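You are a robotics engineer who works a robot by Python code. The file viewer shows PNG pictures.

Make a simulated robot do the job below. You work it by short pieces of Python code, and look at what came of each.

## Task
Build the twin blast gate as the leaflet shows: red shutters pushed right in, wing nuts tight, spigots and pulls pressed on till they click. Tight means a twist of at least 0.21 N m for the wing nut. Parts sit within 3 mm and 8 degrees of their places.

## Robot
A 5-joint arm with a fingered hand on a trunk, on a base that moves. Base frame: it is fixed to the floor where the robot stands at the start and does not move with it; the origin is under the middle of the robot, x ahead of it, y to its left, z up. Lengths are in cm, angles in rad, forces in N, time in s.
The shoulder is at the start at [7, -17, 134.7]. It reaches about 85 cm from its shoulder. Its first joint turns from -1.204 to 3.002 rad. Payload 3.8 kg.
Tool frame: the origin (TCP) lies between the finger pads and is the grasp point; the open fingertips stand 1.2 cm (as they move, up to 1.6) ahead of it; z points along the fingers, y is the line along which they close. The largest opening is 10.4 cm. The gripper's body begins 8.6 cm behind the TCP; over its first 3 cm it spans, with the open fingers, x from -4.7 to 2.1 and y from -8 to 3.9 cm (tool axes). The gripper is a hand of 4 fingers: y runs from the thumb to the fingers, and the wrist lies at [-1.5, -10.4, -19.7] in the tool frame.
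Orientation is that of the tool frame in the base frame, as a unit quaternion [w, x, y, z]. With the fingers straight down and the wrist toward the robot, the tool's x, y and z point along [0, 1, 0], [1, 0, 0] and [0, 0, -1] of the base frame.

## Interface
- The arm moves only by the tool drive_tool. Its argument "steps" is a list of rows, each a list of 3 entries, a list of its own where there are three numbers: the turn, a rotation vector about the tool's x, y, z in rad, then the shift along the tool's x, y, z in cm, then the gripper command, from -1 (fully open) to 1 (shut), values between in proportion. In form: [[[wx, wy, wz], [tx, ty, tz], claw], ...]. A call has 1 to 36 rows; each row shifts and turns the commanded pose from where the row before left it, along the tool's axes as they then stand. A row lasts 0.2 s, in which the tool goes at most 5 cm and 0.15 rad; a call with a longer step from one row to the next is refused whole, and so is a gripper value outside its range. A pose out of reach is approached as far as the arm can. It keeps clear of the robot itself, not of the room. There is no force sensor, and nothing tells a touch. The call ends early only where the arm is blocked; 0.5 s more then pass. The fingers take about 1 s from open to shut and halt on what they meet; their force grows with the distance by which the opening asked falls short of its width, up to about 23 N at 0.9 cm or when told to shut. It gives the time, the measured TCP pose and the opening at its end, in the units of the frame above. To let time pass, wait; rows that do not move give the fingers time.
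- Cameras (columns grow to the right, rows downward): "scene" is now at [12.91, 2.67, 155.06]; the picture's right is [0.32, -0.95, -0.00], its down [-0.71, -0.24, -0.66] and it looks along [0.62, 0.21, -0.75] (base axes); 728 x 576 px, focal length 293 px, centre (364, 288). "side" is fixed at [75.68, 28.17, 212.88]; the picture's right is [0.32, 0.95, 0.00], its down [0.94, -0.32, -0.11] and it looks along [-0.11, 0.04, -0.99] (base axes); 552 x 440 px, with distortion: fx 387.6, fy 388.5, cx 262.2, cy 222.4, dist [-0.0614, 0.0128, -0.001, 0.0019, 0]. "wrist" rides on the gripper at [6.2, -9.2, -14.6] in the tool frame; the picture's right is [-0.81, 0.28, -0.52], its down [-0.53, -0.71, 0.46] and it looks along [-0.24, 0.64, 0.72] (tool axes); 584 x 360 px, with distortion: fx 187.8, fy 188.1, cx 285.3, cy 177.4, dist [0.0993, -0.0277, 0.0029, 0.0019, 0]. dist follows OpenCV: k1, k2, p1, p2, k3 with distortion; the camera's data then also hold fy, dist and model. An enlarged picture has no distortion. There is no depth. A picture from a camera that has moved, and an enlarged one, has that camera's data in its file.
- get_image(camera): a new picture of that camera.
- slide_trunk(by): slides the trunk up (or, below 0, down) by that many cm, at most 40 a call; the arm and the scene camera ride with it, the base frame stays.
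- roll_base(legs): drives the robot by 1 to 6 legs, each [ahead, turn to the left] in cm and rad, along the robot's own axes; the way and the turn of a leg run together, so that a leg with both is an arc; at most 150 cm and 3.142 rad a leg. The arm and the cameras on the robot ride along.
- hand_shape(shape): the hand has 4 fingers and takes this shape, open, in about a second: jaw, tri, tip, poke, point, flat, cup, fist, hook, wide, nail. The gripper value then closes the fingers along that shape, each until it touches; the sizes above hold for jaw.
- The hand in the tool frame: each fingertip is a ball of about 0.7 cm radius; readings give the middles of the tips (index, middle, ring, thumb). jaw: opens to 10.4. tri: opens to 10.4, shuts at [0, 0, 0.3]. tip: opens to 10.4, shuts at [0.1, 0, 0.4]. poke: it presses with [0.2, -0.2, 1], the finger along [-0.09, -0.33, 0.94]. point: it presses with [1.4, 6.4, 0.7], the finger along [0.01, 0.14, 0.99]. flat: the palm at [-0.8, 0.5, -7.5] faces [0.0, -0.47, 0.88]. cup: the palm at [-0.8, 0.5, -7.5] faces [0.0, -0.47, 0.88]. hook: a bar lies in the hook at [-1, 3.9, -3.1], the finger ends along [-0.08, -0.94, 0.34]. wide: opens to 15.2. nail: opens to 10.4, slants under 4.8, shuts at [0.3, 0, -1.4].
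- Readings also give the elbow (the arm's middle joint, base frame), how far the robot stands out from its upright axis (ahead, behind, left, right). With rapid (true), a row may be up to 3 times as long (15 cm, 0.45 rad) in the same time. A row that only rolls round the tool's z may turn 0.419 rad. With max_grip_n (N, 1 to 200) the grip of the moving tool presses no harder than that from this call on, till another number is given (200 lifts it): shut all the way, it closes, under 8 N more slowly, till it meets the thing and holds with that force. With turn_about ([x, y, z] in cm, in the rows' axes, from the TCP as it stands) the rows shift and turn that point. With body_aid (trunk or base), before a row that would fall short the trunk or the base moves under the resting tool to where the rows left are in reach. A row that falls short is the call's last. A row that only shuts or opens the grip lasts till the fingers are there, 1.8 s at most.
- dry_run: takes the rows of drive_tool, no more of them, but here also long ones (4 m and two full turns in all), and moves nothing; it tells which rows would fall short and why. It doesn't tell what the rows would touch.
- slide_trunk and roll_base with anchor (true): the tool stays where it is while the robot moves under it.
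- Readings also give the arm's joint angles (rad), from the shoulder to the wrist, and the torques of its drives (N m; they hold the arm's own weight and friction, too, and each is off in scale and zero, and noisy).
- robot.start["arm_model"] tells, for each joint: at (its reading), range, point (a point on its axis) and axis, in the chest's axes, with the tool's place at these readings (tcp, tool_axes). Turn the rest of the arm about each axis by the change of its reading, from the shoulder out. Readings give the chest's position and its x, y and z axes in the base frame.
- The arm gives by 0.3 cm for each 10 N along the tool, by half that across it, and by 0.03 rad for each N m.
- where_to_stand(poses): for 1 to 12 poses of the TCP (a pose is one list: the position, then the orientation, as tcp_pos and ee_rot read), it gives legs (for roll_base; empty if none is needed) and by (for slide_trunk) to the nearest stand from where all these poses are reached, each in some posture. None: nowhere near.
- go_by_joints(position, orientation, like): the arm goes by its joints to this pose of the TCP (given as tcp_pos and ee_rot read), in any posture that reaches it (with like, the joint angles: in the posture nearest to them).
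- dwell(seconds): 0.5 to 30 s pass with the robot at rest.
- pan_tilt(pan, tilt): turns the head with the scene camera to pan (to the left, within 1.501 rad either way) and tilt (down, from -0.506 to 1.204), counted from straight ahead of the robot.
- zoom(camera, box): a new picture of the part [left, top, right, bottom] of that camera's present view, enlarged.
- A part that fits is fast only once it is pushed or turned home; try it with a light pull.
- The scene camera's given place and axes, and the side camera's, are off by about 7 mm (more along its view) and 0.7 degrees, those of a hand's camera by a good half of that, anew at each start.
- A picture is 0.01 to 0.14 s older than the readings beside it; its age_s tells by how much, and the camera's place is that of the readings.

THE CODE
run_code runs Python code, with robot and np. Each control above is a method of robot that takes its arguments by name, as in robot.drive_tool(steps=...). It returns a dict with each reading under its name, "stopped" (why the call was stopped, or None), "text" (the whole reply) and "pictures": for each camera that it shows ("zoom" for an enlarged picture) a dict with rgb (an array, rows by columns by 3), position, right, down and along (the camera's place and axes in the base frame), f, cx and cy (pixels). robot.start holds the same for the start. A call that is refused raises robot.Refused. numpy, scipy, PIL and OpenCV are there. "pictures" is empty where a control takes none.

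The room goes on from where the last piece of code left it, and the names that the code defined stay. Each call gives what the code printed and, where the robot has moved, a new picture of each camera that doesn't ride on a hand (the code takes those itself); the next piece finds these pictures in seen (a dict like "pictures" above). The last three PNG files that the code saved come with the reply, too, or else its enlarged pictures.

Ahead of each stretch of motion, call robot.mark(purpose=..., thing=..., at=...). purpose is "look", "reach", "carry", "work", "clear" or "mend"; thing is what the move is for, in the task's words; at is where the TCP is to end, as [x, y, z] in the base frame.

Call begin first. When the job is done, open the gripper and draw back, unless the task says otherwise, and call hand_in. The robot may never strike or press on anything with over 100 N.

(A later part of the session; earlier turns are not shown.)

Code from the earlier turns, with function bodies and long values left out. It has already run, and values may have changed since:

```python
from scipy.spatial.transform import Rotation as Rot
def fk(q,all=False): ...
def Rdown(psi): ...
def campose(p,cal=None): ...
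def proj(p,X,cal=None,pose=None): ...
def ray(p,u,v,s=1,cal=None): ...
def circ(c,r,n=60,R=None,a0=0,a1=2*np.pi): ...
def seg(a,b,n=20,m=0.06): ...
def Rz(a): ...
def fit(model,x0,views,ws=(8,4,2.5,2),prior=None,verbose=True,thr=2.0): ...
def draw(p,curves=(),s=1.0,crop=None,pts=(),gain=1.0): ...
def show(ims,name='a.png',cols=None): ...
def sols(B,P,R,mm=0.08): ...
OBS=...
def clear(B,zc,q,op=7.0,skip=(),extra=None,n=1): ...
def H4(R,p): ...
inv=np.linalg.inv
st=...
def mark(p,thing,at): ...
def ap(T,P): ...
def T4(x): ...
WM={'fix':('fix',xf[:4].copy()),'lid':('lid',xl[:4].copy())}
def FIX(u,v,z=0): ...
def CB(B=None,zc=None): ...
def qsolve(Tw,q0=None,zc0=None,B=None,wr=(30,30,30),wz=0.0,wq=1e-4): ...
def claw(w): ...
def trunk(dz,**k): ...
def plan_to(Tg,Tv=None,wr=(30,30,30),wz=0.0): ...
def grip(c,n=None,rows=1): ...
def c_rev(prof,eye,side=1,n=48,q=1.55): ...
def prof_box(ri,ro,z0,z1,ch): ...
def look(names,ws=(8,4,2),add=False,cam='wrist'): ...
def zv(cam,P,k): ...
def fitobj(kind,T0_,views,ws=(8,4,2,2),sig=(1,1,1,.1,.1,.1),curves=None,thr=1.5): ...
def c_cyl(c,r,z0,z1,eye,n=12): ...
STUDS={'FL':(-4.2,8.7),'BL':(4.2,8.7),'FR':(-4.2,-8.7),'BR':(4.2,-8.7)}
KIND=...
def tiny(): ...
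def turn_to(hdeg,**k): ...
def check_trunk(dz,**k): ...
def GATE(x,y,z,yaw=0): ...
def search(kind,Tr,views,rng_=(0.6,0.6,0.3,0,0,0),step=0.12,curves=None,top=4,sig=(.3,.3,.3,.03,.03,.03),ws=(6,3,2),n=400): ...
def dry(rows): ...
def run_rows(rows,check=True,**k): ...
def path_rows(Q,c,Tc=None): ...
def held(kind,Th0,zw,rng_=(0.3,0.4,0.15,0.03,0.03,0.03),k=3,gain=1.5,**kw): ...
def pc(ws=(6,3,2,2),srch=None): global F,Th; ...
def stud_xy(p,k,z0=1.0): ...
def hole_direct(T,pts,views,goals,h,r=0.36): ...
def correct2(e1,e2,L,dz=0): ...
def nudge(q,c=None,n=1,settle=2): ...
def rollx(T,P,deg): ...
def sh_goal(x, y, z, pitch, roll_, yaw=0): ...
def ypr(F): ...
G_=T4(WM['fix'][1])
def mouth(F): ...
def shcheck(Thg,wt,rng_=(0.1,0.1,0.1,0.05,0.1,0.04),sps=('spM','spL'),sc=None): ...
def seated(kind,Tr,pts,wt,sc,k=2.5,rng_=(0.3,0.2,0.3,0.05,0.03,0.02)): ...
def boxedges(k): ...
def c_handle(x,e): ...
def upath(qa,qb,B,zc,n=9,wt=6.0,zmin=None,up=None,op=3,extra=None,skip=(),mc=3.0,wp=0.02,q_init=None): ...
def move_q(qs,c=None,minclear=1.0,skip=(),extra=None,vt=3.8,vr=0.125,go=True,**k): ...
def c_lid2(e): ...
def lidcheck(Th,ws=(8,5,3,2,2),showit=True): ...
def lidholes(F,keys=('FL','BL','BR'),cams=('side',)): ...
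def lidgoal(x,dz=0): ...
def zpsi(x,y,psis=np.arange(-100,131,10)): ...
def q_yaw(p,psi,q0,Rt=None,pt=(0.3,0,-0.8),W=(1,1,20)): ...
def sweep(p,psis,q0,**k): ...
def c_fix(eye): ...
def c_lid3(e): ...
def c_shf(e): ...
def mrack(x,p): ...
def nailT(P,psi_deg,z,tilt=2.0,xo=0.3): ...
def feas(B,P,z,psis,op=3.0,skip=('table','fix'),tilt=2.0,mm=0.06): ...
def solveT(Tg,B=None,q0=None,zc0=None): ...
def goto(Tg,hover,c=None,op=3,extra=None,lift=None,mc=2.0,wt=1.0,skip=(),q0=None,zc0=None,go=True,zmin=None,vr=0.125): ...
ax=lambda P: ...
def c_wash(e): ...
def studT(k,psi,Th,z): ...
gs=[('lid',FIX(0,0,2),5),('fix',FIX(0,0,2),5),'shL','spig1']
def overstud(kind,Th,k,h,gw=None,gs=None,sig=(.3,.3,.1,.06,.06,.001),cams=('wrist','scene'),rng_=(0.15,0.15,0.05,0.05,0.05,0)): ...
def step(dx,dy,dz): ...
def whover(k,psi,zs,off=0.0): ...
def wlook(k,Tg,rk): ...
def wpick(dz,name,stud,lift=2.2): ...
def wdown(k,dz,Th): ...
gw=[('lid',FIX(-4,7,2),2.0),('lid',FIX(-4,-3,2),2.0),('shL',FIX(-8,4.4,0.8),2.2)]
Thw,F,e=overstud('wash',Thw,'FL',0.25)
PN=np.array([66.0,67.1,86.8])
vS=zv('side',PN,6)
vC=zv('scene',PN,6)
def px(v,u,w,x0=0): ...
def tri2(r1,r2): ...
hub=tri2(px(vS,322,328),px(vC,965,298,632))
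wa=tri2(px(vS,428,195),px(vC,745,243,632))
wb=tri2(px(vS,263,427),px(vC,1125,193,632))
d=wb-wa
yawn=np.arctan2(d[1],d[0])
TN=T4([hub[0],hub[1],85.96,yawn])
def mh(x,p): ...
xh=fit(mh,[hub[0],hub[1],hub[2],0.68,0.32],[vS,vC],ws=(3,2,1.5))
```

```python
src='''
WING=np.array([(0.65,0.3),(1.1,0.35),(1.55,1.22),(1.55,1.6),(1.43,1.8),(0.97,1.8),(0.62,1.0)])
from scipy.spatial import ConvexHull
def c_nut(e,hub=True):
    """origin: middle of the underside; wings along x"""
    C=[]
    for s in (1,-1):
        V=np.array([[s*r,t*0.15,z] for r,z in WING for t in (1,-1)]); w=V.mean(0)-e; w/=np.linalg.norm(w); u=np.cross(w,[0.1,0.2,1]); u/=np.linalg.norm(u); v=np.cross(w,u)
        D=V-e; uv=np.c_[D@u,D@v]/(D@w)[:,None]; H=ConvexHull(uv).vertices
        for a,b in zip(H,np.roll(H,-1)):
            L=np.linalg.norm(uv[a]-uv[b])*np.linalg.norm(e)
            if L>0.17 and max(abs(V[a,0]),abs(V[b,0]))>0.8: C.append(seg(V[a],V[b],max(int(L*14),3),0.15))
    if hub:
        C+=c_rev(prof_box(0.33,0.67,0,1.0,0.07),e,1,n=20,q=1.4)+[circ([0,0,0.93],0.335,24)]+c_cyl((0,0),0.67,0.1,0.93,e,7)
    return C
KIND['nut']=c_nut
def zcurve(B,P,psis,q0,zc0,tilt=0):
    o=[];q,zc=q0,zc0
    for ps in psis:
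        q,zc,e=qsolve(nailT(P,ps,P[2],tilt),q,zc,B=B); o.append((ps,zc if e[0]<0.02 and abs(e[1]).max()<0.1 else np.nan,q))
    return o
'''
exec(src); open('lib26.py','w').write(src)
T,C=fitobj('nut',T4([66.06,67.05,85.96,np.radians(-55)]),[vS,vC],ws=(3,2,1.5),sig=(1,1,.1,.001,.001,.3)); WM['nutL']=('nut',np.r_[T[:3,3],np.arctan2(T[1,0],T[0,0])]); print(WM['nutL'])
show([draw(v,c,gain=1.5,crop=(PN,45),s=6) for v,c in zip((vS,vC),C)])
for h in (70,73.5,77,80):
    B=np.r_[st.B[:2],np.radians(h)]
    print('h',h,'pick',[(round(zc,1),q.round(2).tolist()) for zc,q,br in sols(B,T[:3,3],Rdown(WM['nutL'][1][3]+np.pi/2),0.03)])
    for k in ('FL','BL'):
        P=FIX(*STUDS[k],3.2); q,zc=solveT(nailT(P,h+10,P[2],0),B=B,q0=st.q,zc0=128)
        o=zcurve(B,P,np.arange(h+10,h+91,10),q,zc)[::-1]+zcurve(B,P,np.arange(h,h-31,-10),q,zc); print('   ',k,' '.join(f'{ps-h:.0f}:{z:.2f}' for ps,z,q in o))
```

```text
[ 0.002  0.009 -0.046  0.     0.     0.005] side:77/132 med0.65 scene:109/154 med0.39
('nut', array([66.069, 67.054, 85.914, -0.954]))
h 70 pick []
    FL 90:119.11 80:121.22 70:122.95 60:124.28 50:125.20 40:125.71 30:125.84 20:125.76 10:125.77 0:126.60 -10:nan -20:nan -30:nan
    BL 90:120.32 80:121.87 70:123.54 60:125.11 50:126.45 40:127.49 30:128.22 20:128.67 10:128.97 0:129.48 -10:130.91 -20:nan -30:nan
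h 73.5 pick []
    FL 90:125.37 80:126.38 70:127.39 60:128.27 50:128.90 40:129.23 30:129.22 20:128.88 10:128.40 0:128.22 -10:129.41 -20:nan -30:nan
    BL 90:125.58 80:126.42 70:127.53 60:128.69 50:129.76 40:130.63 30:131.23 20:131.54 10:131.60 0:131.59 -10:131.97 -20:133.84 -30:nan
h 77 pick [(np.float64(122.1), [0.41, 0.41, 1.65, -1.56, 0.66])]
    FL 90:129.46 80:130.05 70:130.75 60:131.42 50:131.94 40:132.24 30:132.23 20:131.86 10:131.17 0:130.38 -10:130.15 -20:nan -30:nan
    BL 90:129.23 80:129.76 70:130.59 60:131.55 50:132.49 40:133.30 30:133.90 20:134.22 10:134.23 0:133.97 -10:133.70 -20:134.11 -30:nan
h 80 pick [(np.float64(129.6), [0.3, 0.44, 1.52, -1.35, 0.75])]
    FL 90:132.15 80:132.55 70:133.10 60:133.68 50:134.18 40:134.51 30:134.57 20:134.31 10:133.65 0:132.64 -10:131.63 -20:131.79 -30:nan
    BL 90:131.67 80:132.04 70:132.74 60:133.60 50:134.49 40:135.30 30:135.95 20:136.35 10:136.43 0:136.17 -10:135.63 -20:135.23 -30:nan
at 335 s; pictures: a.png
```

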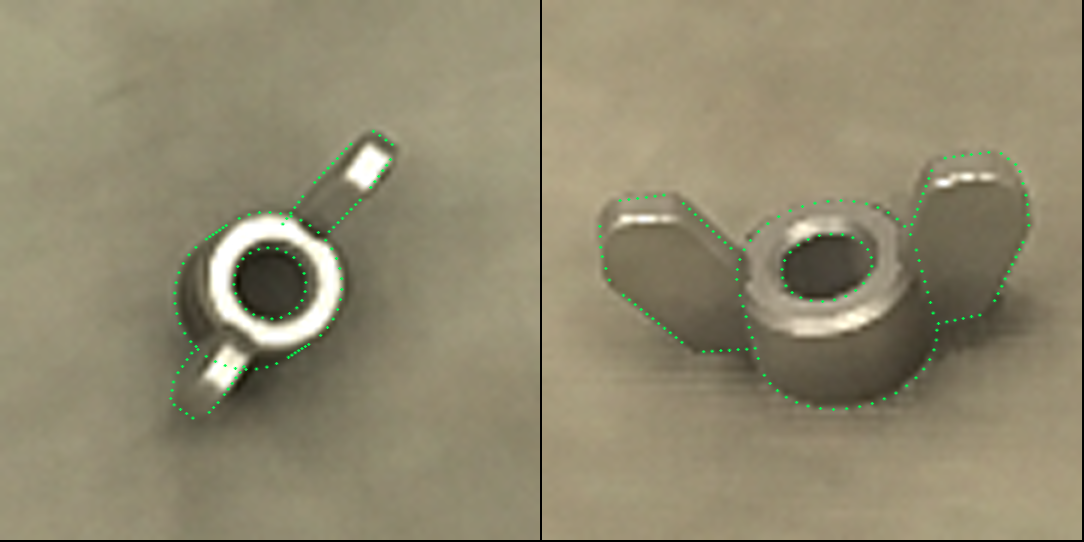

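```python
def nutT(k,z_n=0.5,flip=0,xo=0.3,dpsi=0):
    return nailT(WM[k][1][:3],np.degrees(WM[k][1][3])+90+180*flip+dpsi,85.96+z_n-0.57,tilt=0.5,xo=xo)
Tn=nutT('nutL'); mark('reach','first wing nut',Tn[:3,3])
OBS['nutL']=(np.r_[WM['nutL'][1][:2],86.86],np.array([1.6,.68,.9]),Rz(WM['nutL'][1][3]))
trunk(137.5-st.zc)
look(gw); b=draw(zv('wrist',FIX(-4.2,8.7,2.5),6),[ap(GATE(-4.2,8.7,2.34),c) for c in KIND['wash2'](0)],gain=1.5); show([b],'b.png')
turn_to(80.3,op=2.9)
goto(Tn,2.8,c=claw(2.3),op=2.9,mc=3,wt=0.6,q0=[0.3,0.44,1.52,-1.35,0.75],zc0=129.5)
def nutlook(k,Tg,refs):
    look(refs); T0_=T4(WM[k][1]); v=zv('wrist',T0_[:3,3]+[0,0,1],5)
    T,C=search('nut',T0_,[v],(0.3,0.3,0,0,0,0.1),sig=(1,1,.001,.001,.001,.1)); d=T[:3,3]-T0_[:3,3]; print('nut seen vs model',d,np.degrees(np.arctan2(T[1,0],T[0,0])-WM[k][1][3]).round(1),'goal-seen',Tg[:3,3]+d*[1,1,0]-st.Tv[:3,3],'reading z',st.T[2,3],st.tips[[0,3]].tolist())
    show([draw(st.wr,gain=1.4),draw(v,C[0],gain=1.6)]); return Tg[:3,3]+d*[1,1,0]-st.Tv[:3,3]
dd=nutlook('nutL',Tn,[('lid',FIX(-2,6,2),2.5),('shL',FIX(-8,4.4,0.8),3),'nutL'])
```

```text
t336.3 tcp[ 55.57  49.08 102.81] psi87.94 tilt[-0.   -0.11] w2.88 B[17.55 19.55] h73.55 zc137.55 q[-0.869  2.021  2.313 -0.574  1.826] tau[ 6.87  9.26  1.45 -0.19  0.09]
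cam wrist [ 0.013 -0.123 -0.014 -0.     0.001  0.001] 391 / 417 med 0.15
seen tcp [ 55.473  49.102 102.894] psi 87.95 tilt [0.04 0.01]
base clear 4.8 legR [17.55  19.55   1.401]
t337.7 tcp[ 51.7   53.46 102.82] psi94.82 tilt[ 0.12 -0.22] w2.88 B[17.34 19.75] h80.34 zc137.5 q[-0.869  2.028  2.314 -0.574  1.831] tau[ 7.09  8.9   0.7  -0.12  0.07]
goal q [ 0.265  0.456  1.516 -1.307  0.773] zc 130.71 travel 137.5 margin 0.7
[ 55.  53. 102.] psi 84 tilt 5 (7.9, 'stud0') | [ 59.  53. 100.] psi 73 tilt 9 (6.6, 'stud0') | [62. 53. 99.] psi 62 tilt 13 (5.5, 'stud1') | [65. 54. 97.] psi 52 tilt 15 (3.4, 'stud1') | [66. 56. 96.] psi 44 tilt 14 (3.0, 'fix') | [67. 59. 94.] psi 38 tilt 11 (4.5, 'fix') | [67. 63. 93.] psi 35 tilt 6 (5.6, 'leaf') | [66. 67. 93.] psi 35 tilt 0 (5.3, 'leaf') | 
rows 15 off 0.12 share 0.4 clear 2.8 stud1
t341.2 tcp[66.34 66.74 92.59] psi35.08 tilt[0.   0.26] w2.64 B[17.38 19.63] h80.35 zc137.6 q[ 0.269  0.454  1.508 -1.307  0.773] tau[8.31 9.86 5.3  0.34 0.08]
t342.3 tcp[66.31 66.72 88.56] psi35.08 tilt[0.   0.26] w2.64 B[17.44 19.52] h80.35 zc133.41 q[ 0.267  0.456  1.508 -1.306  0.775] tau[7.68 8.7  4.65 0.43 0.08]
cam wrist [-0.057  0.007  0.013 -0.    -0.     0.   ] 66 / 88 med 0.36
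seen tcp [66.416 66.828 88.568] psi 35.15 tilt [-0.01  0.41]
scores [50, 50, 48, 48]
[0.001 0.003 0.    0.    0.    0.003] wrist:70/151 med0.41
nut seen vs model [0.003 0.001 0.   ] -0.2 goal-seen [-0.164 -0.014 -2.678] reading z 88.56 [[0.15, 1.98, -1.43], [0.24, -2.11, -1.58]]
at 342 s; pictures: scene, side, b.png, a.png
```

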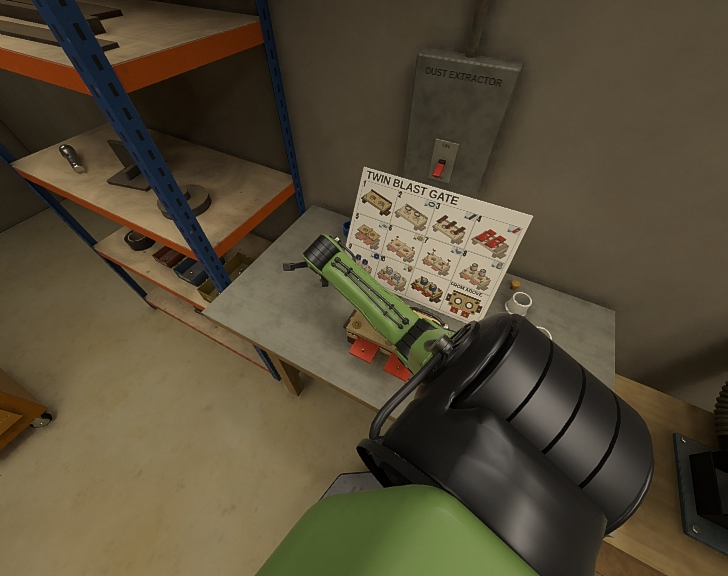

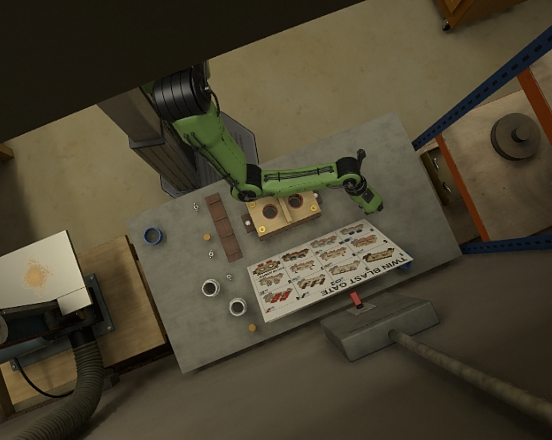

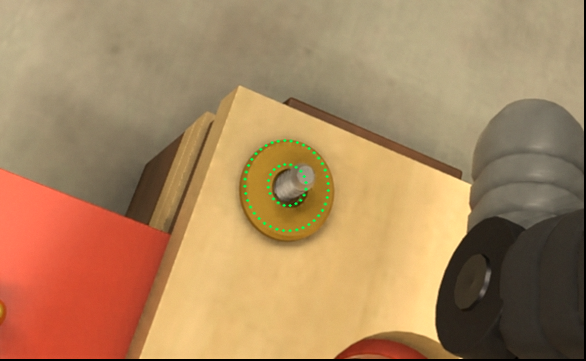

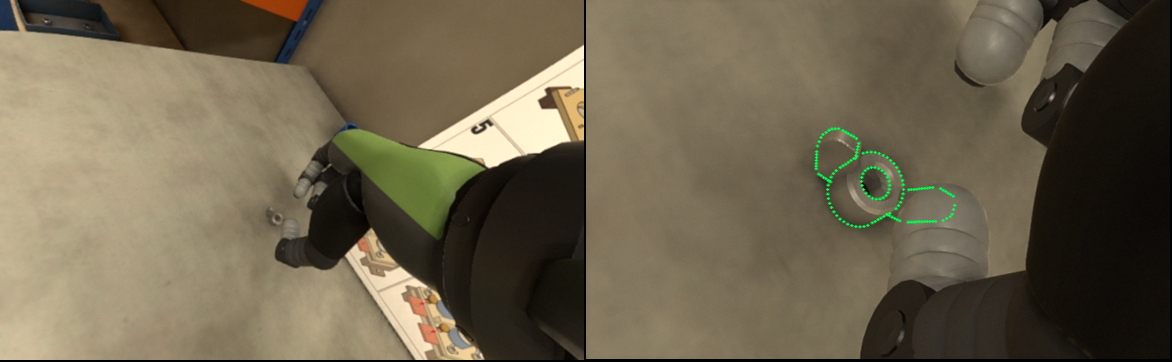

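```python
print(check_trunk(-2.7,op=2.6,skip=('table','nutL','legR')))
trunk(-2.68)
grip(1,6,rows=5)
mark('carry','first wing nut',FIX(4.2,8.7,3.2))
trunk(3.5); print(st.tips[[0,3]].tolist()); del OBS['nutL']
Thn0=H4(np.diag([-1,1,-1.]),[0.35,-0.05,-0.05])
def nutheld(Th0):
    return held('nut',Th0,[[0,0,1]],rng_=(0.25,0.2,0.1,0.15,0.15,0.3),k=6,sig=(.3,.3,.1,.2,.2,.3),top=8,n=1500,gain=1.8)
Thn=nutheld(Thn0)
```

```text
(1.61806332739659, 'leaf')
t343.3 tcp[66.35 66.7  85.86] psi35.08 tilt[0.   0.26] w2.64 B[17.45 19.66] h80.35 zc130.73 q[ 0.267  0.456  1.511 -1.307  0.775] tau[8.37 8.43 4.5  0.44 0.17]
t345.7 tcp[66.31 66.69 85.82] psi35.08 tilt[0.16 0.31] w0.7 B[17.47 19.66] h80.35 zc130.73 q[ 0.267  0.454  1.511 -1.307  0.775] tau[8.21 8.34 4.55 0.31 0.06]
tips [[0.29, 1.03, -1.28], [-0.87, -0.24, -5.65], [-2.53, -0.51, -6.52], [0.3, -1.27, -1.52]]
t346.8 tcp[66.36 66.78 89.21] psi35.08 tilt[0.11 0.2 ] w0.68 B[17.46 19.6 ] h80.35 zc134.17 q[ 0.267  0.454  1.508 -1.306  0.775] tau[7.94 9.62 5.44 0.36 0.14]
[[0.29, 1.03, -1.28], [0.24, -1.33, -1.47]]
scores [52, 45, 41, 31, 31, 30, 28, 28]
[ 0.005  0.002 -0.007 -0.002 -0.     0.001] wrist:61/153 med0.51
in tool [ 0.395 -0.127  0.094] world tilt [-0.3 -1.9] vs guess [1.  1.4 4.5]
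at 347 s; pictures: scene, side, a.png
```

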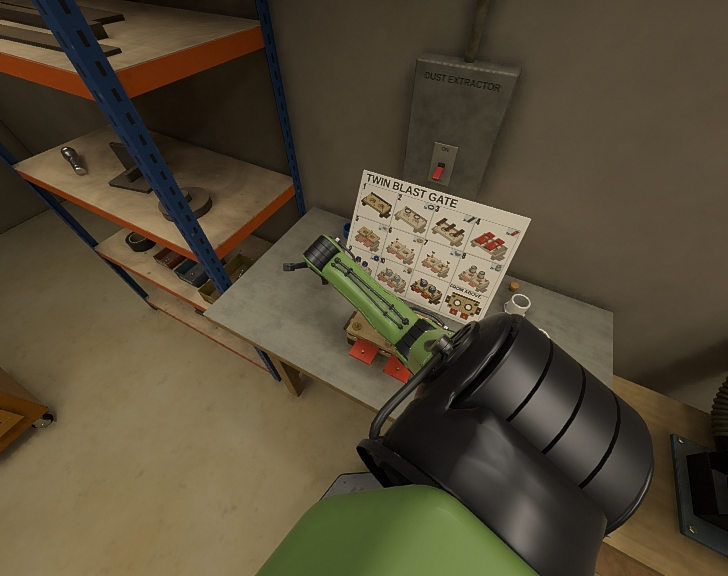

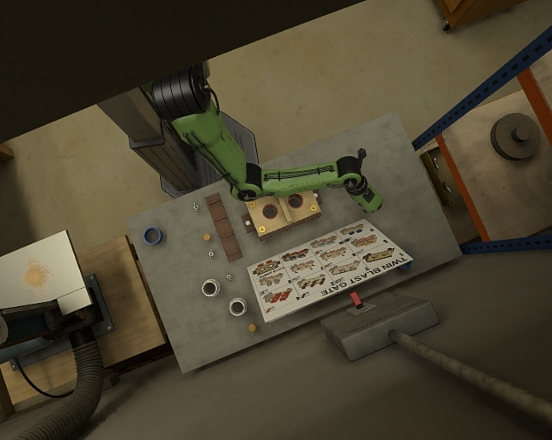

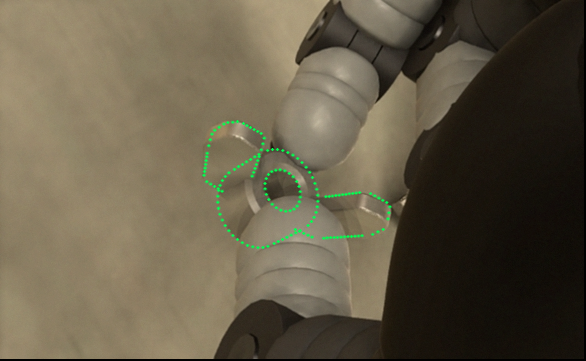

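```python
def twist_table(B,P,pt,psis,q0,zcs):
    C0=inv(CB(B,0))
    for zc in zcs:
        p=ap(C0,P)-[0,0,zc]; i0=len(psis)//2; q=q_yaw(p,np.radians(psis[i0]),q0,pt=pt)[0]
        r=sweep(p,psis[:i0][::-1],q,pt=pt)[::-1]+sweep(p,psis[i0:],q,pt=pt)
        print(round(zc,2),' '.join(f"{ps}:{np.linalg.norm(t):.1f}"+('!' if ep>0.03 or abs(ey)>1 else '') for ps,q,t,ep,ey in r))
for h,z0 in ((80.35,136.1),(77,134.05),(74.5,132.3)):
    B=np.r_[st.B[:2],np.radians(h)]; P=FIX(4.2,8.7,3.2); q,zc=solveT(nailT(P,h+10,P[2],0),B=B,q0=[-0.9,1.6,2.1,-0.5,1.5],zc0=z0); print('h',h,q)
    twist_table(B,P,(0.3,0,0),np.arange(60,-41,-10),q,z0+np.array([-0.4,-0.2,0,0.2]))
```

```text
h 80.35 [-0.923  1.66   1.913 -0.237  1.521]
135.7 60:32.1! 50:27.3! 40:22.6! 30:18.0! 20:13.6! 10:10.2! 0:5.4! -10:1.5 -20:0.8 -30:0.7 -40:6.3
135.9 60:30.8! 50:25.8! 40:21.0! 30:16.5! 20:12.2! 10:8.2! 0:4.1! -10:0.4 -20:1.4 -30:0.4 -40:6.7
136.1 60:29.3! 50:24.0! 40:18.8! 30:14.4! 20:10.5! 10:6.6! 0:3.5! -10:0.8 -20:2.0 -30:0.5 -40:7.2
136.3 60:9.9 50:8.0 40:4.8 30:0.0 20:8.1! 10:5.4! 0:2.2 -10:2.0 -20:2.5 -30:1.4 -40:7.8
h 77 [-0.91   1.782  1.979 -0.301  1.644]
133.65 60:29.2! 50:23.7! 40:18.5! 30:13.8! 20:11.2! 10:5.9! 0:2.5 -10:0.4 -20:0.9 -30:3.8 -40:8.8
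133.85 60:27.4! 50:21.2! 40:15.5! 30:11.3! 20:8.9! 10:4.7! 0:1.3 -10:0.3 -20:0.5 -30:3.5 -40:8.8
134.05 60:9.2 50:7.2 40:4.3 30:0.2 20:4.6! 10:3.4 0:0.1 -10:1.0 -20:0.1 -30:3.2 -40:8.9
134.25 60:10.1 50:8.4 40:5.9 30:2.6 20:2.5 10:1.2 0:1.1 -10:1.6 -20:0.3 -30:3.0 -40:9.1
h 74.5 [-0.898  1.883  2.022 -0.341  1.744]
131.9 60:7.8 50:5.4 40:2.0 30:9.6! 20:6.7! 10:4.2 0:1.8 -10:1.4 -20:3.0 -30:6.5 -40:11.6
132.1 60:8.7 50:6.4 40:3.4 30:0.7 20:5.8! 10:2.8 0:1.0 -10:0.9 -20:2.6 -30:6.2 -40:11.4
132.3 60:9.5 50:7.4 40:4.7 30:1.3 20:2.7 10:1.2 0:0.1 -10:0.4 -20:2.3 -30:6.0 -40:11.3
132.5 60:10.3 50:8.4 40:6.0 30:3.1 20:0.5 10:0.2 0:0.7 -10:0.1 -20:2.0 -30:5.8 -40:11.2
at 347 s; pictures: none, as the robot has not moved
```

```python
exn=np.array([[0.38+a,-0.1,z,0.45] for a,z in ((0,-0.35),(1.1,-1.2),(-1.1,-1.2))])
trunk(139.5-st.zc); turn_to(76.9,op=1,extra=exn)
def nutgoal(k,psi,Th,z):
    R=Rdown(np.radians(psi)); return H4(R,FIX(*STUDS[k],z)-R@Th[:3,3])
Tg=nutgoal('BL',np.degrees(st.h)+29,Thn,3.2)
goto(Tg,0.9,op=1,extra=exn,mc=2.5,wt=1.5,q0=[-0.92,1.8,1.9,-0.1,1.4],zc0=134)
gw=[('lid',FIX(-2,6,2),2.0),('lid',FIX(-2,-5,2),2.0),('shL',FIX(-8,4.4,0.8),3)]
def nutover(Th,k,cams=('wrist','scene'),rng_=(0.15,0.15,0.08,0.1,0.1,0.15)):
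    look(gw); look(gs,cam='scene')
    Tr=st.Tv@Th; vs=[zv(c,ap(Tr,[0,0,0.6]),6) for c in cams]
    T,C=search('nut',Tr,vs,rng_,sig=(.3,.3,.2,.2,.2,.3),top=6,n=1000); F=inv(G_)@T; e=F[:3,3]-[*STUDS[k],3.3]; Tn=inv(st.Tv)@T
    print('error at the tip',e,'tilt',np.degrees(F[:2,2]).round(1),'yaw',np.degrees(np.arctan2(F[1,0],F[0,0])).round(1),'in tool',Tn[:3,3],'tips',st.tips[[0,3]].tolist())
    S=FIX(*STUDS[k],3.3); show([draw(v,c,gain=1.6,crop=(ap(Tr,[0,0,0.4]),160 if v['cam']=='wrist' else 70),s=1.7 if v['cam']=='wrist' else 3.9,pts=[S]) for v,c in zip(vs,C)]); return Tn,F,e
Thn,F,e=nutover(Thn,'BL')
```

```text
t348.0 tcp[66.35 66.73 94.64] psi35.33 tilt[0.   0.26] w0.68 B[17.33 19.6 ] h80.35 zc139.54 q[ 0.265  0.454  1.51  -1.306  0.771] tau[8.77 9.97 5.41 0.36 0.  ]
base clear 4.2 leaf [17.33  19.6    1.342]
t349.0 tcp[69.06 63.75 94.57] psi31.85 tilt[-0.09  0.31] w0.68 B[17.44 19.7 ] h76.89 zc139.62 q[ 0.265  0.456  1.51  -1.304  0.771] tau[8.8  9.4  5.08 0.28 0.07]
goal q [-0.911  1.819  1.858  0.019  1.414] zc 134.05 travel 139.6 margin 0.24
[70. 59. 93.] psi 29 tilt 3 (2.9, 'leaf') | [71. 55. 93.] psi 30 tilt 6 (2.4, 'leaf') | [72. 51. 93.] psi 34 tilt 10 (2.3, 'rail') | [72. 48. 93.] psi 42 tilt 11 (2.5, 'rail') | [71. 46. 94.] psi 55 tilt 10 (2.5, 'handle') | [69. 46. 96.] psi 70 tilt 7 (2.5, 'handle') | [67. 48. 97.] psi 88 tilt 4 (4.0, 'handle') | [ 64.  50. 100.] psi 105 tilt 0 (5.5, 'stud1') | 
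rows 18 off 0.01 share 0.4 clear 2.2 rail
t353.0 tcp[63.92 49.82 99.57] psi106.10 tilt[ 0.15 -0.21] w0.65 B[17.33 19.57] h76.92 zc139.41 q[-0.913  1.822  1.857  0.021  1.415] tau[ 6.13 11.45 -0.22  0.17  0.11]
t354.2 tcp[63.94 49.86 95.1 ] psi105.87 tilt[0.11 0.02] w0.65 B[17.44 19.54] h76.92 zc135.14 q[-0.911  1.819  1.855  0.023  1.415] tau[ 5.74  9.57 -0.23  0.03  0.09]
cam wrist [ 0.07   0.007  0.122  0.002 -0.002  0.003] 400 / 417 med 0.14
seen tcp [63.935 49.893 95.286] psi 105.95 tilt [0.22 0.08]
cam scene [ 0.003 -0.048  0.047 -0.     0.     0.   ] 516 / 556 med 0.09
scores [161, 161, 161, 160, 160, 158]
[ 0.011  0.007 -0.017 -0.002 -0.007 -0.006] wrist:86/151 med0.42 scene:102/141 med0.32
error at the tip [-0.004 -0.014  0.982] tilt [-0.5 -8.5] yaw 14.5 in tool [ 0.359 -0.125  0.102] tips [[0.43, 0.9, -1.44], [0.3, -1.28, -1.5]]
at 354 s; pictures: scene, side, a.png
```

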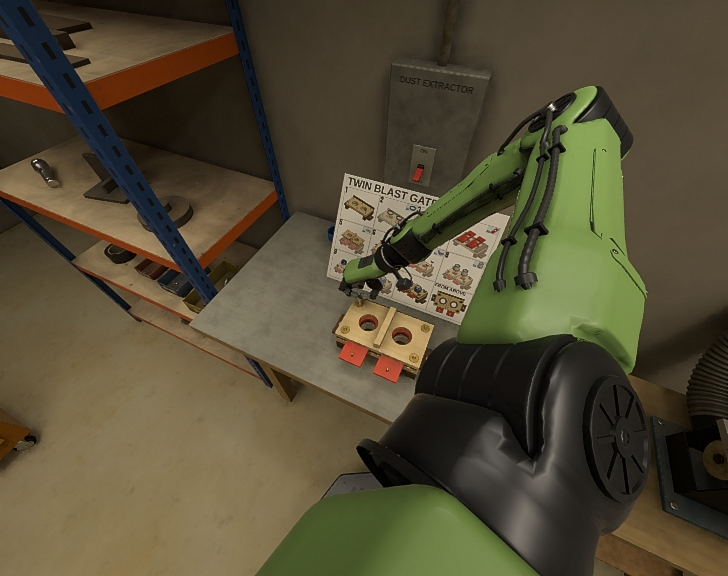

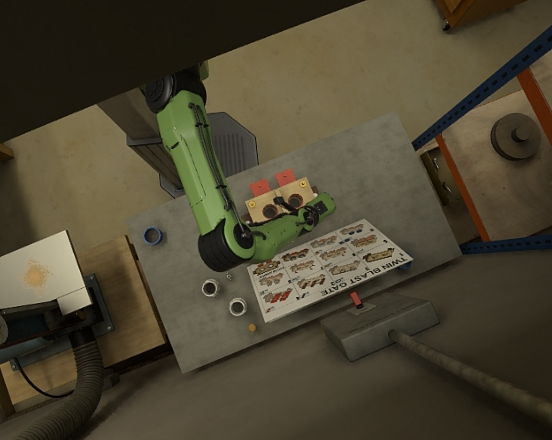

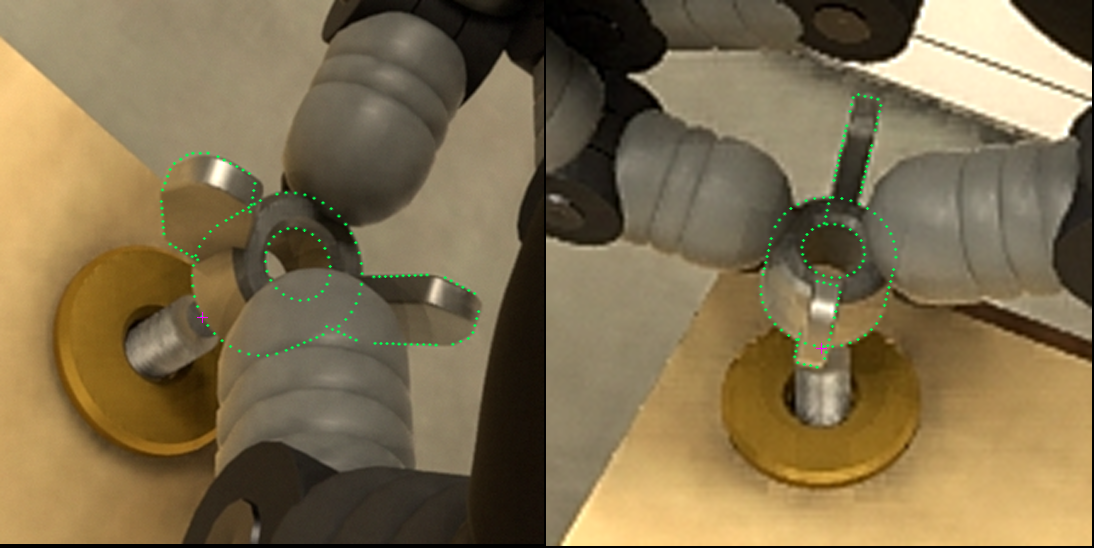

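```python
def upright_R(Th):
    """tool rotation at psi=0 that makes the held part's z vertical"""
    n=Rdown(0)@Th[:3,2]; a=np.cross(n,[0,0,1]); return Rot.from_rotvec(a/max(np.linalg.norm(a),1e-9)*np.arccos(np.clip(n[2],-1,1))).as_matrix()@Rdown(0)
def twist_table(B,P,Th,psis,q0,zcs):
    C0=inv(CB(B,0)); Rt=upright_R(Th); pt=Th[:3,3]
    for zc in zcs:
        p=ap(C0,P)-[0,0,zc]; r=sweep(p,psis,q0,pt=pt,Rt=Rt)
        print(round(zc,2),' '.join(f"{ps}:{np.linalg.norm(t):.1f}"+('!' if ep>0.03 or abs(ey)>1 else '') for ps,q,t,ep,ey in r))
def zc_curve(B,P,Th,psis,q0,zc0):
    Rt=upright_R(Th); o=[]; q,zc=q0,zc0
    for ps in psis:
        R=Rz(B[2]+np.radians(ps))@Rt; q,zc,e=qsolve(H4(R,P-R@Th[:3,3]),q,zc,B=B); o.append((ps,zc if e[0]<0.02 and abs(e[1]).max()<0.1 else np.nan,q))
    print(' '.join(f'{ps}:{z:.2f}' for ps,z,q in o)); return o
P=FIX(4.2,8.7,3.2)
o=zc_curve(st.B,P,Thn,np.arange(60,-51,-10),st.q,134); print(o[3][2],o[8][2])
tiny()
```

```text
60:132.92 50:133.41 40:133.94 30:134.45 20:134.90 10:135.29 0:135.69 -10:136.26 -20:nan -30:nan -40:nan -50:nan
[-1.006  2.019  1.803  0.075  1.589] [-1.142  2.125  1.984 -0.555  2.458]
at 354 s; pictures: t.png
```

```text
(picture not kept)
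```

```python
Thh=Thn.copy(); rv=Rot.from_matrix(Thn[:3,:3]@np.diag([-1,1,-1.])).as_rotvec(); print(np.degrees(rv))
Thh[:3,:3]=Rot.from_rotvec(rv*[0.5,0.5,1]).as_matrix()@np.diag([-1,1,-1.])
for nm,Th_ in (('full',Thn),('half',Thh)):
    for h in (73,77,81,85,89):
        B=np.r_[st.B[:2],np.radians(h)]; print(nm,h,end=' '); zc_curve(B,P,Th_,np.arange(90,-41,-10),[-1.05,2.0,1.6,0.6,1.0],134+(h-77)*0.6)
tiny()
```

```text
[-8.151 -2.687 -2.441]
full 73 90:128.91 80:128.87 70:129.20 60:129.76 50:130.44 40:131.14 30:131.80 20:132.43 10:133.05 0:133.81 -10:134.97 -20:nan -30:nan -40:nan
full 77 90:132.71 80:132.49 70:132.62 60:132.98 50:133.46 40:133.99 30:134.50 20:134.95 10:135.34 0:135.73 -10:136.29 -20:nan -30:nan -40:nan
full 81 90:nan 80:nan 70:135.30 60:135.56 50:135.95 40:136.41 30:136.85 20:137.23 10:137.52 0:137.73 -10:137.93 -20:138.34 -30:nan -40:nan
full 85 90:nan 80:nan 70:nan 60:137.68 50:138.04 40:138.47 30:138.92 20:139.31 10:139.60 0:139.76 -10:139.80 -20:139.82 -30:nan -40:nan
full 89 90:nan 80:nan 70:nan 60:nan 50:nan 40:140.24 30:140.73 20:141.18 10:141.54 0:141.76 -10:141.80 -20:141.67 -30:141.49 -40:nan
half 73 90:127.03 80:127.40 70:128.11 60:128.97 50:129.84 40:130.63 30:131.27 20:131.76 10:132.15 0:132.62 -10:133.53 -20:nan -30:nan -40:nan
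half 77 90:131.06 80:131.18 70:131.62 60:132.26 50:132.95 40:133.61 30:134.15 20:134.53 10:134.74 0:134.85 -10:135.08 -20:135.93 -30:nan -40:nan
half 81 90:nan 80:134.07 70:134.38 60:134.90 50:135.52 40:136.14 30:136.67 20:137.06 10:137.26 0:137.25 -10:137.12 -20:137.14 -30:nan -40:nan
half 85 90:nan 80:nan 70:136.60 60:137.06 50:137.66 40:138.29 30:138.88 20:139.36 10:139.65 0:139.70 -10:139.50 -20:139.11 -30:138.92 -40:nan
half 89 90:nan 80:nan 70:nan 60:138.84 50:139.45 40:140.13 30:140.81 20:141.41 10:141.86 0:142.10 -10:142.05 -20:141.64 -30:140.94 -40:nan
at 354 s; pictures: t.png
```

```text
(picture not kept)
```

```python
def nut_align(Th,k,z,psi=None):
    R0=st.Tv[:3,:3]; psi=np.arctan2(R0[1,1],R0[0,1]) if psi is None else np.radians(psi)
    R=Rz(psi)@upright_R(Th); return H4(R,FIX(*STUDS[k],z)-R@Th[:3,3])
Tg=nut_align(Thn,'BL',3.6); q,dz=plan_to(Tg,st.Tv); print('nut above tip after the arm step',0.3-dz)
nudge(q,n=4); 
if abs(dz)>0.1: trunk(dz)
Thn,F,e=nutover(Thn,'BL')
```

```text
dq [-0.098  0.196 -0.047  0.037  0.184] trunk -0.14 err (np.float64(0.0), array([ 0., -0.,  0.]))
nut above tip after the arm step 0.4376386258241382
t355.6 tcp[64.06 49.74 94.66] psi106.09 tilt[ 2.32 -8.33] w0.62 B[17.49 19.5 ] h76.92 zc135.14 q[-1.011  2.014  1.81   0.056  1.597] tau[ 7.4   8.18 -0.75  0.03  0.07]
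t356.1 tcp[63.94 49.83 94.44] psi106.09 tilt[ 2.32 -8.33] w0.62 B[17.48 19.62] h76.92 zc134.93 q[-1.011  2.012  1.808  0.058  1.597] tau[ 8.08  8.53 -0.66  0.12  0.07]
cam wrist [-0.099 -0.066  0.025  0.002 -0.003  0.002] 403 / 429 med 0.14
seen tcp [63.946 49.854 94.53 ] psi 106.11 tilt [ 2.53 -8.12]
cam scene [-0.022 -0.059 -0.005  0.     0.001  0.   ] 519 / 561 med 0.09
scores [158, 157, 156, 155, 154, 154]
[-0.001  0.002  0.     0.002  0.001  0.001] wrist:83/151 med0.55 scene:101/147 med0.24
error at the tip [ 0.007 -0.073  0.282] tilt [-1.8  3.7] yaw 10.3 in tool [ 0.358 -0.135  0.081] tips [[0.3, 0.84, -1.3], [0.3, -1.28, -1.5]]
at 356 s; pictures: scene, side, a.png
```

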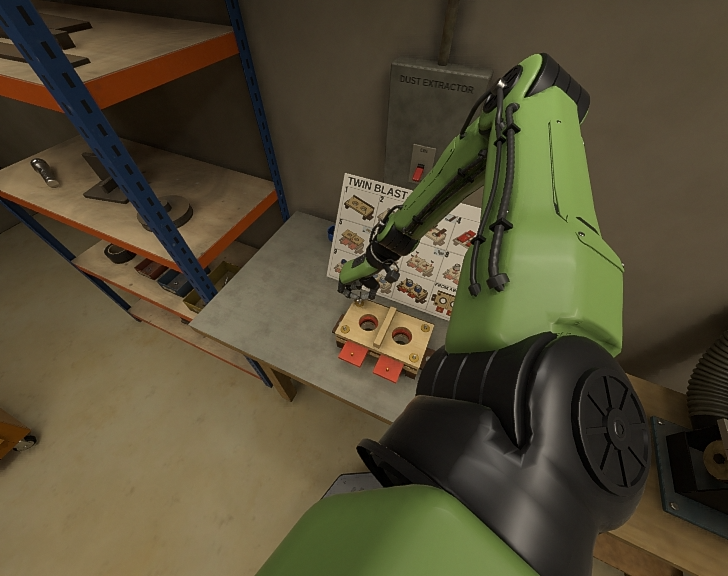

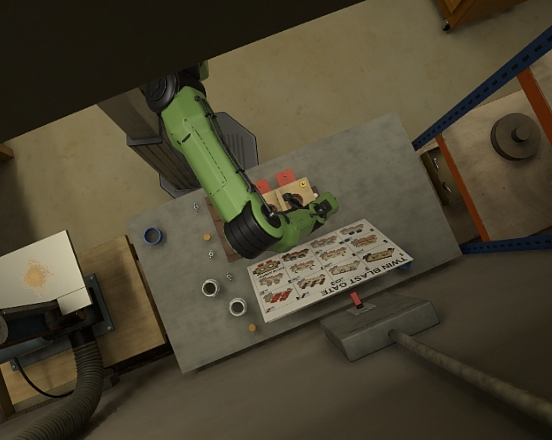

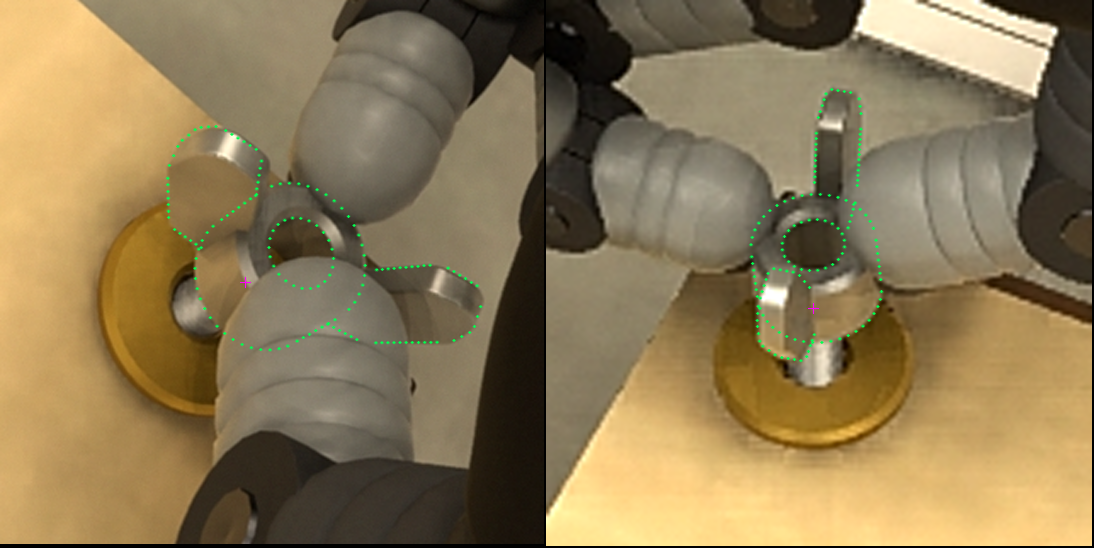

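```python
trunk(-0.55)
Thn2,F,e=nutover(Thn,'BL',rng_=(0.15,0.15,0.2,0.15,0.15,0.15))
```

```text
t356.8 tcp[63.97 49.92 93.89] psi106.09 tilt[ 2.32 -8.33] w0.63 B[17.42 19.67] h76.92 zc134.6 q[-1.011  2.012  1.808  0.056  1.597] tau[ 7.    8.59 -0.3  -0.05  0.08]
cam wrist [ 0.063  0.019  0.019  0.002 -0.001  0.002] 402 / 420 med 0.15
seen tcp [63.99  49.865 93.954] psi 106.1 tilt [ 2.5  -8.14]
cam scene [ 0.    -0.029  0.014 -0.     0.001  0.001] 500 / 552 med 0.09
scores [156, 156, 156, 156, 156, 156]
[-0.001 -0.001 -0.001 -0.001  0.001  0.001] wrist:81/151 med0.50 scene:105/147 med0.32
error at the tip [ 0.046 -0.068 -0.282] tilt [-1.7  3.9] yaw 10.5 in tool [ 0.365 -0.138  0.07 ] tips [[0.3, 0.84, -1.3], [0.3, -1.28, -1.5]]
at 357 s; pictures: scene, side, a.png
```

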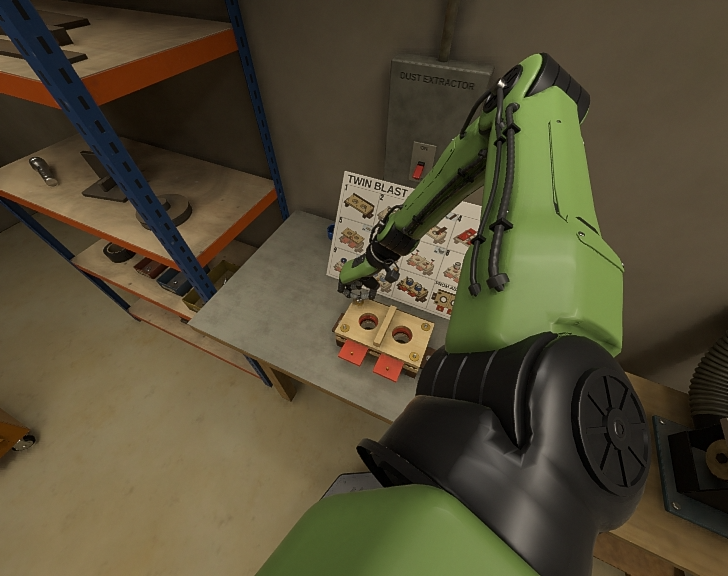

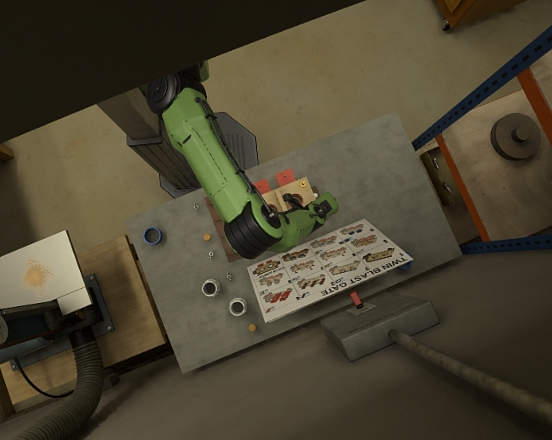

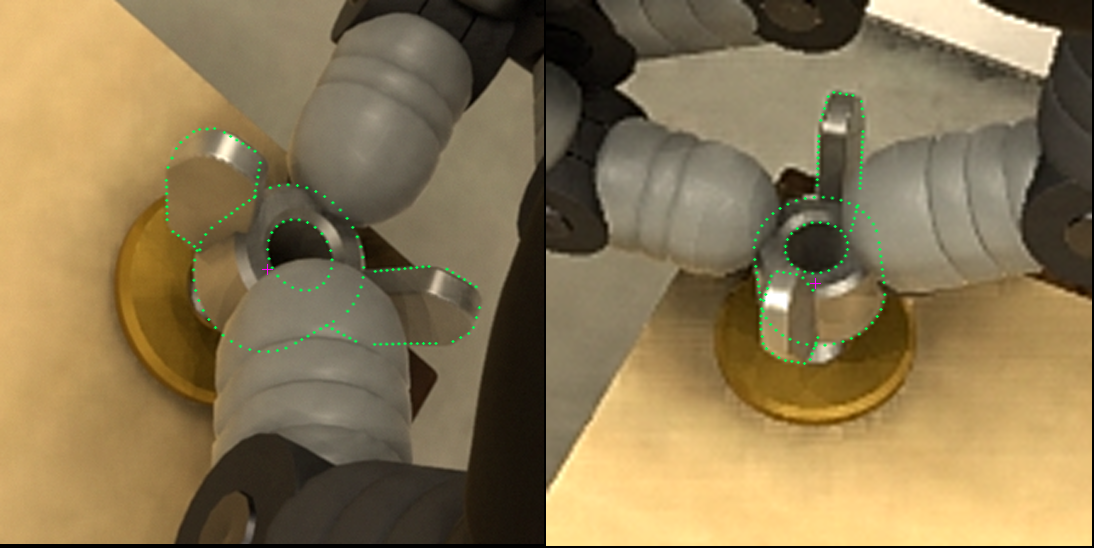

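```python
trunk(-0.27)
Thn3,F,e=nutover(Thn2,'BL',rng_=(0.1,0.1,0.2,0.1,0.1,0.1))
```

```text
t357.5 tcp[64.   49.77 93.74] psi106.07 tilt[ 2.3  -8.21] w0.7 B[17.35 19.57] h76.91 zc134.11 q[-1.009  2.012  1.806  0.059  1.597] tau[ 6.75  7.69 -0.12  0.    0.03]
cam wrist [ 0.02  -0.08  -0.049  0.003 -0.002  0.003] 401 / 419 med 0.16
seen tcp [63.982 49.863 93.735] psi 106.1 tilt [ 2.46 -8.11]
cam scene [ 0.024 -0.039  0.013 -0.     0.     0.001] 503 / 556 med 0.09
scores [158, 158, 158, 158, 157, 157]
[ 0.     0.    -0.001  0.    -0.    -0.   ] wrist:78/150 med0.61 scene:103/146 med0.26
error at the tip [ 0.016 -0.008 -0.53 ] tilt [-0.7  0.1] yaw 9.5 in tool [ 0.373 -0.07   0.089] tips [[0.32, 0.9, -1.35], [0.3, -1.28, -1.5]]
at 358 s; pictures: scene, side, a.png
```

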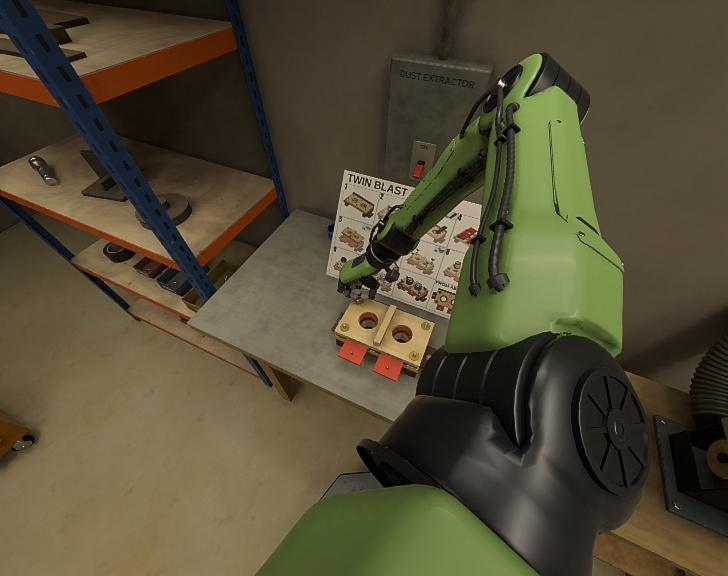

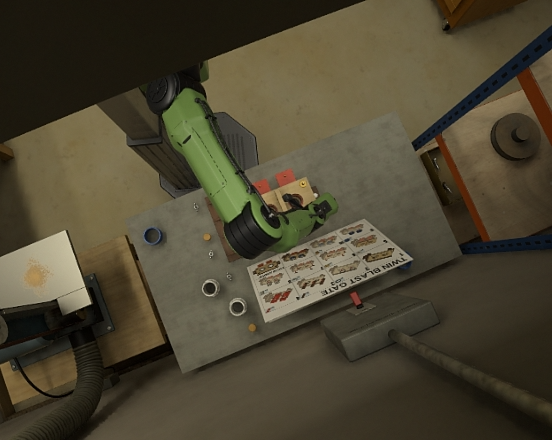

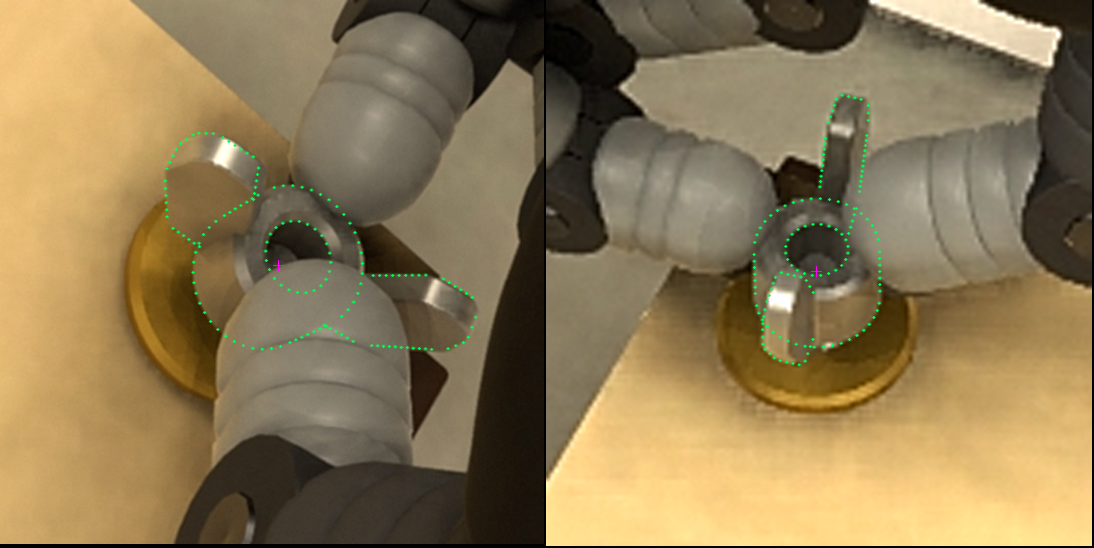

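```python
def twist_path(Th,dpsi,drop=0.05,step=4.0):
    Tm=fk(st.q); pt=ap(Th,[0,0,0.7]); p0=ap(Tm,pt); psi0=np.degrees(np.arctan2(Tm[1,1],Tm[0,1])); Rt=Rz(-np.radians(psi0))@Tm[:3,:3]
    n=int(abs(dpsi)/step); Q=[st.q]; info=[]
    for i in range(1,n+1):
        q,t,ep,ey=q_yaw(p0-[0,0,drop*min(1,3*i/n)],np.radians(psi0+dpsi*i/n),Q[-1],Rt=Rt,pt=pt); Q.append(q); info.append(f"{dpsi*i/n:.0f}:{t.round(1).tolist()}"+('!' if ep>0.03 or abs(ey)>1 else ''))
    print(' '.join(info)); return np.array(Q)
Q=twist_path(Thn3,-64,drop=0.1); print(Q[::4].round(2)); print([clear(st.B,st.zc,q,1,('stud1','legR','fix'),n=1) for q in Q[::4]])
print(dry(path_rows(Q,1))); tiny()
```

```text
-4:[-0.8, 0.6] -8:[-1.6, 1.1] -12:[-2.5, 1.5] -16:[-3.5, 1.6] -20:[-4.5, 0.8] -24:[-4.8, -0.1] -28:[-5.0, -0.4] -32:[-5.1, -0.2] -36:[-5.2, 0.0] -40:[-5.3, 0.4] -44:[-5.6, 0.9] -48:[-5.8, 1.5] -52:[-6.2, 2.3] -56:[-6.5, 3.2] -60:[-6.9, 4.3] -64:[-7.2, 5.6]
[[-1.01  2.01  1.81  0.06  1.6 ]
 [-0.97  1.9   1.88 -0.12  1.75]
 [-0.98  1.9   2.   -0.43  1.97]
 [-1.03  1.97  2.06 -0.64  2.28]
 [-1.1   2.04  2.11 -0.82  2.63]]
[(2.7571092949310305, 'rail'), (2.5475729066147457, 'rail'), (2.41373127212539, 'rail'), (2.318017593302727, 'rail'), (2.2770337705396733, 'rail')]
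None
at 358 s; pictures: scene, side, t.png
```

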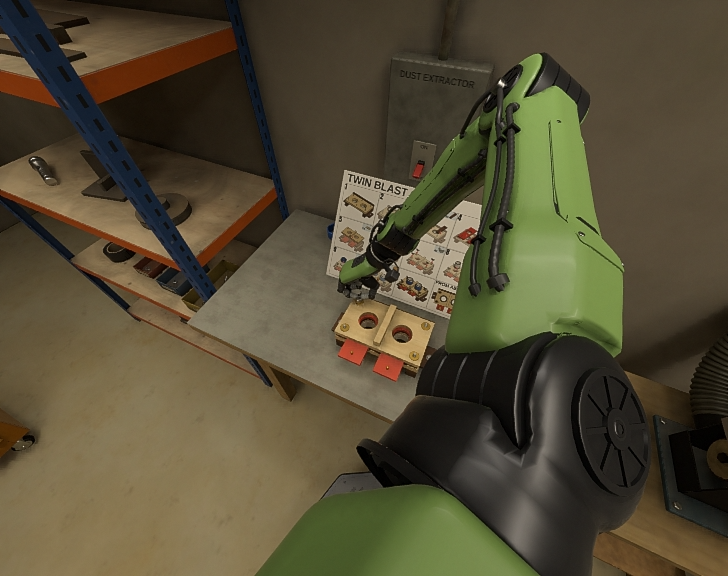

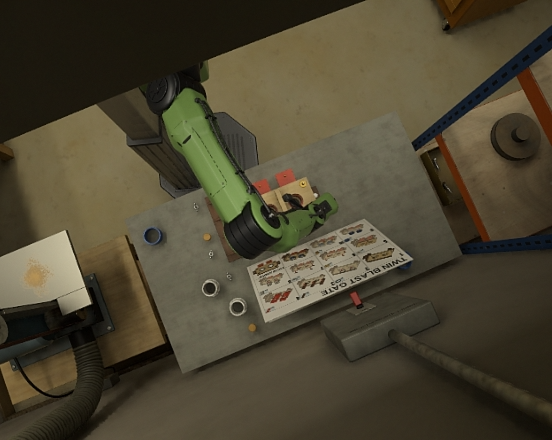

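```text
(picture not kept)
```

```python
mark('work','first wing nut',st.T[:3,3])
run_rows(path_rows(Q[:15],1))
gw=[('lid',FIX(0,6,2),1.6),('lid',FIX(-2,-5,2),2.0),('shL',FIX(-8,4.4,0.8),3)]
Thg=inv(st.T)@GATE(4.2,8.7,2.72,np.radians(9.5-56))
Thn4,F,e=nutover(Thg,'BL',rng_=(0.1,0.1,0.2,0.05,0.05,0.3))
```

```text
t360.6 tcp[63.97 49.53 93.7 ] psi50.52 tilt[ 5.29 -1.54] w0.64 B[17.4 19.6] h76.91 zc134.11 q[-1.063  2.009  2.1   -0.742  2.45 ] tau[6.61 6.35 1.14 0.07 0.15]
cam wrist [-0.036  0.066  0.056  0.001 -0.004 -0.005] 343 / 366 med 0.18
seen tcp [63.952 49.631 93.755] psi 50.9 tilt [ 5.33 -1.5 ]
cam scene [ 0.009 -0.041  0.013 -0.     0.001  0.   ] 495 / 537 med 0.09
scores [107, 107, 106, 105, 105, 83]
[ 0.004  0.001 -0.006 -0.002 -0.001 -0.   ] wrist:88/151 med0.50 scene:60/149 med0.68
error at the tip [-0.016 -0.042 -0.472] tilt [-0.6  0.8] yaw -35.9 in tool [ 0.269 -0.202  0.054] tips [[0.33, 1.02, -1.32], [0.22, -1.33, -1.47]]
at 361 s; pictures: scene, side, a.png
```

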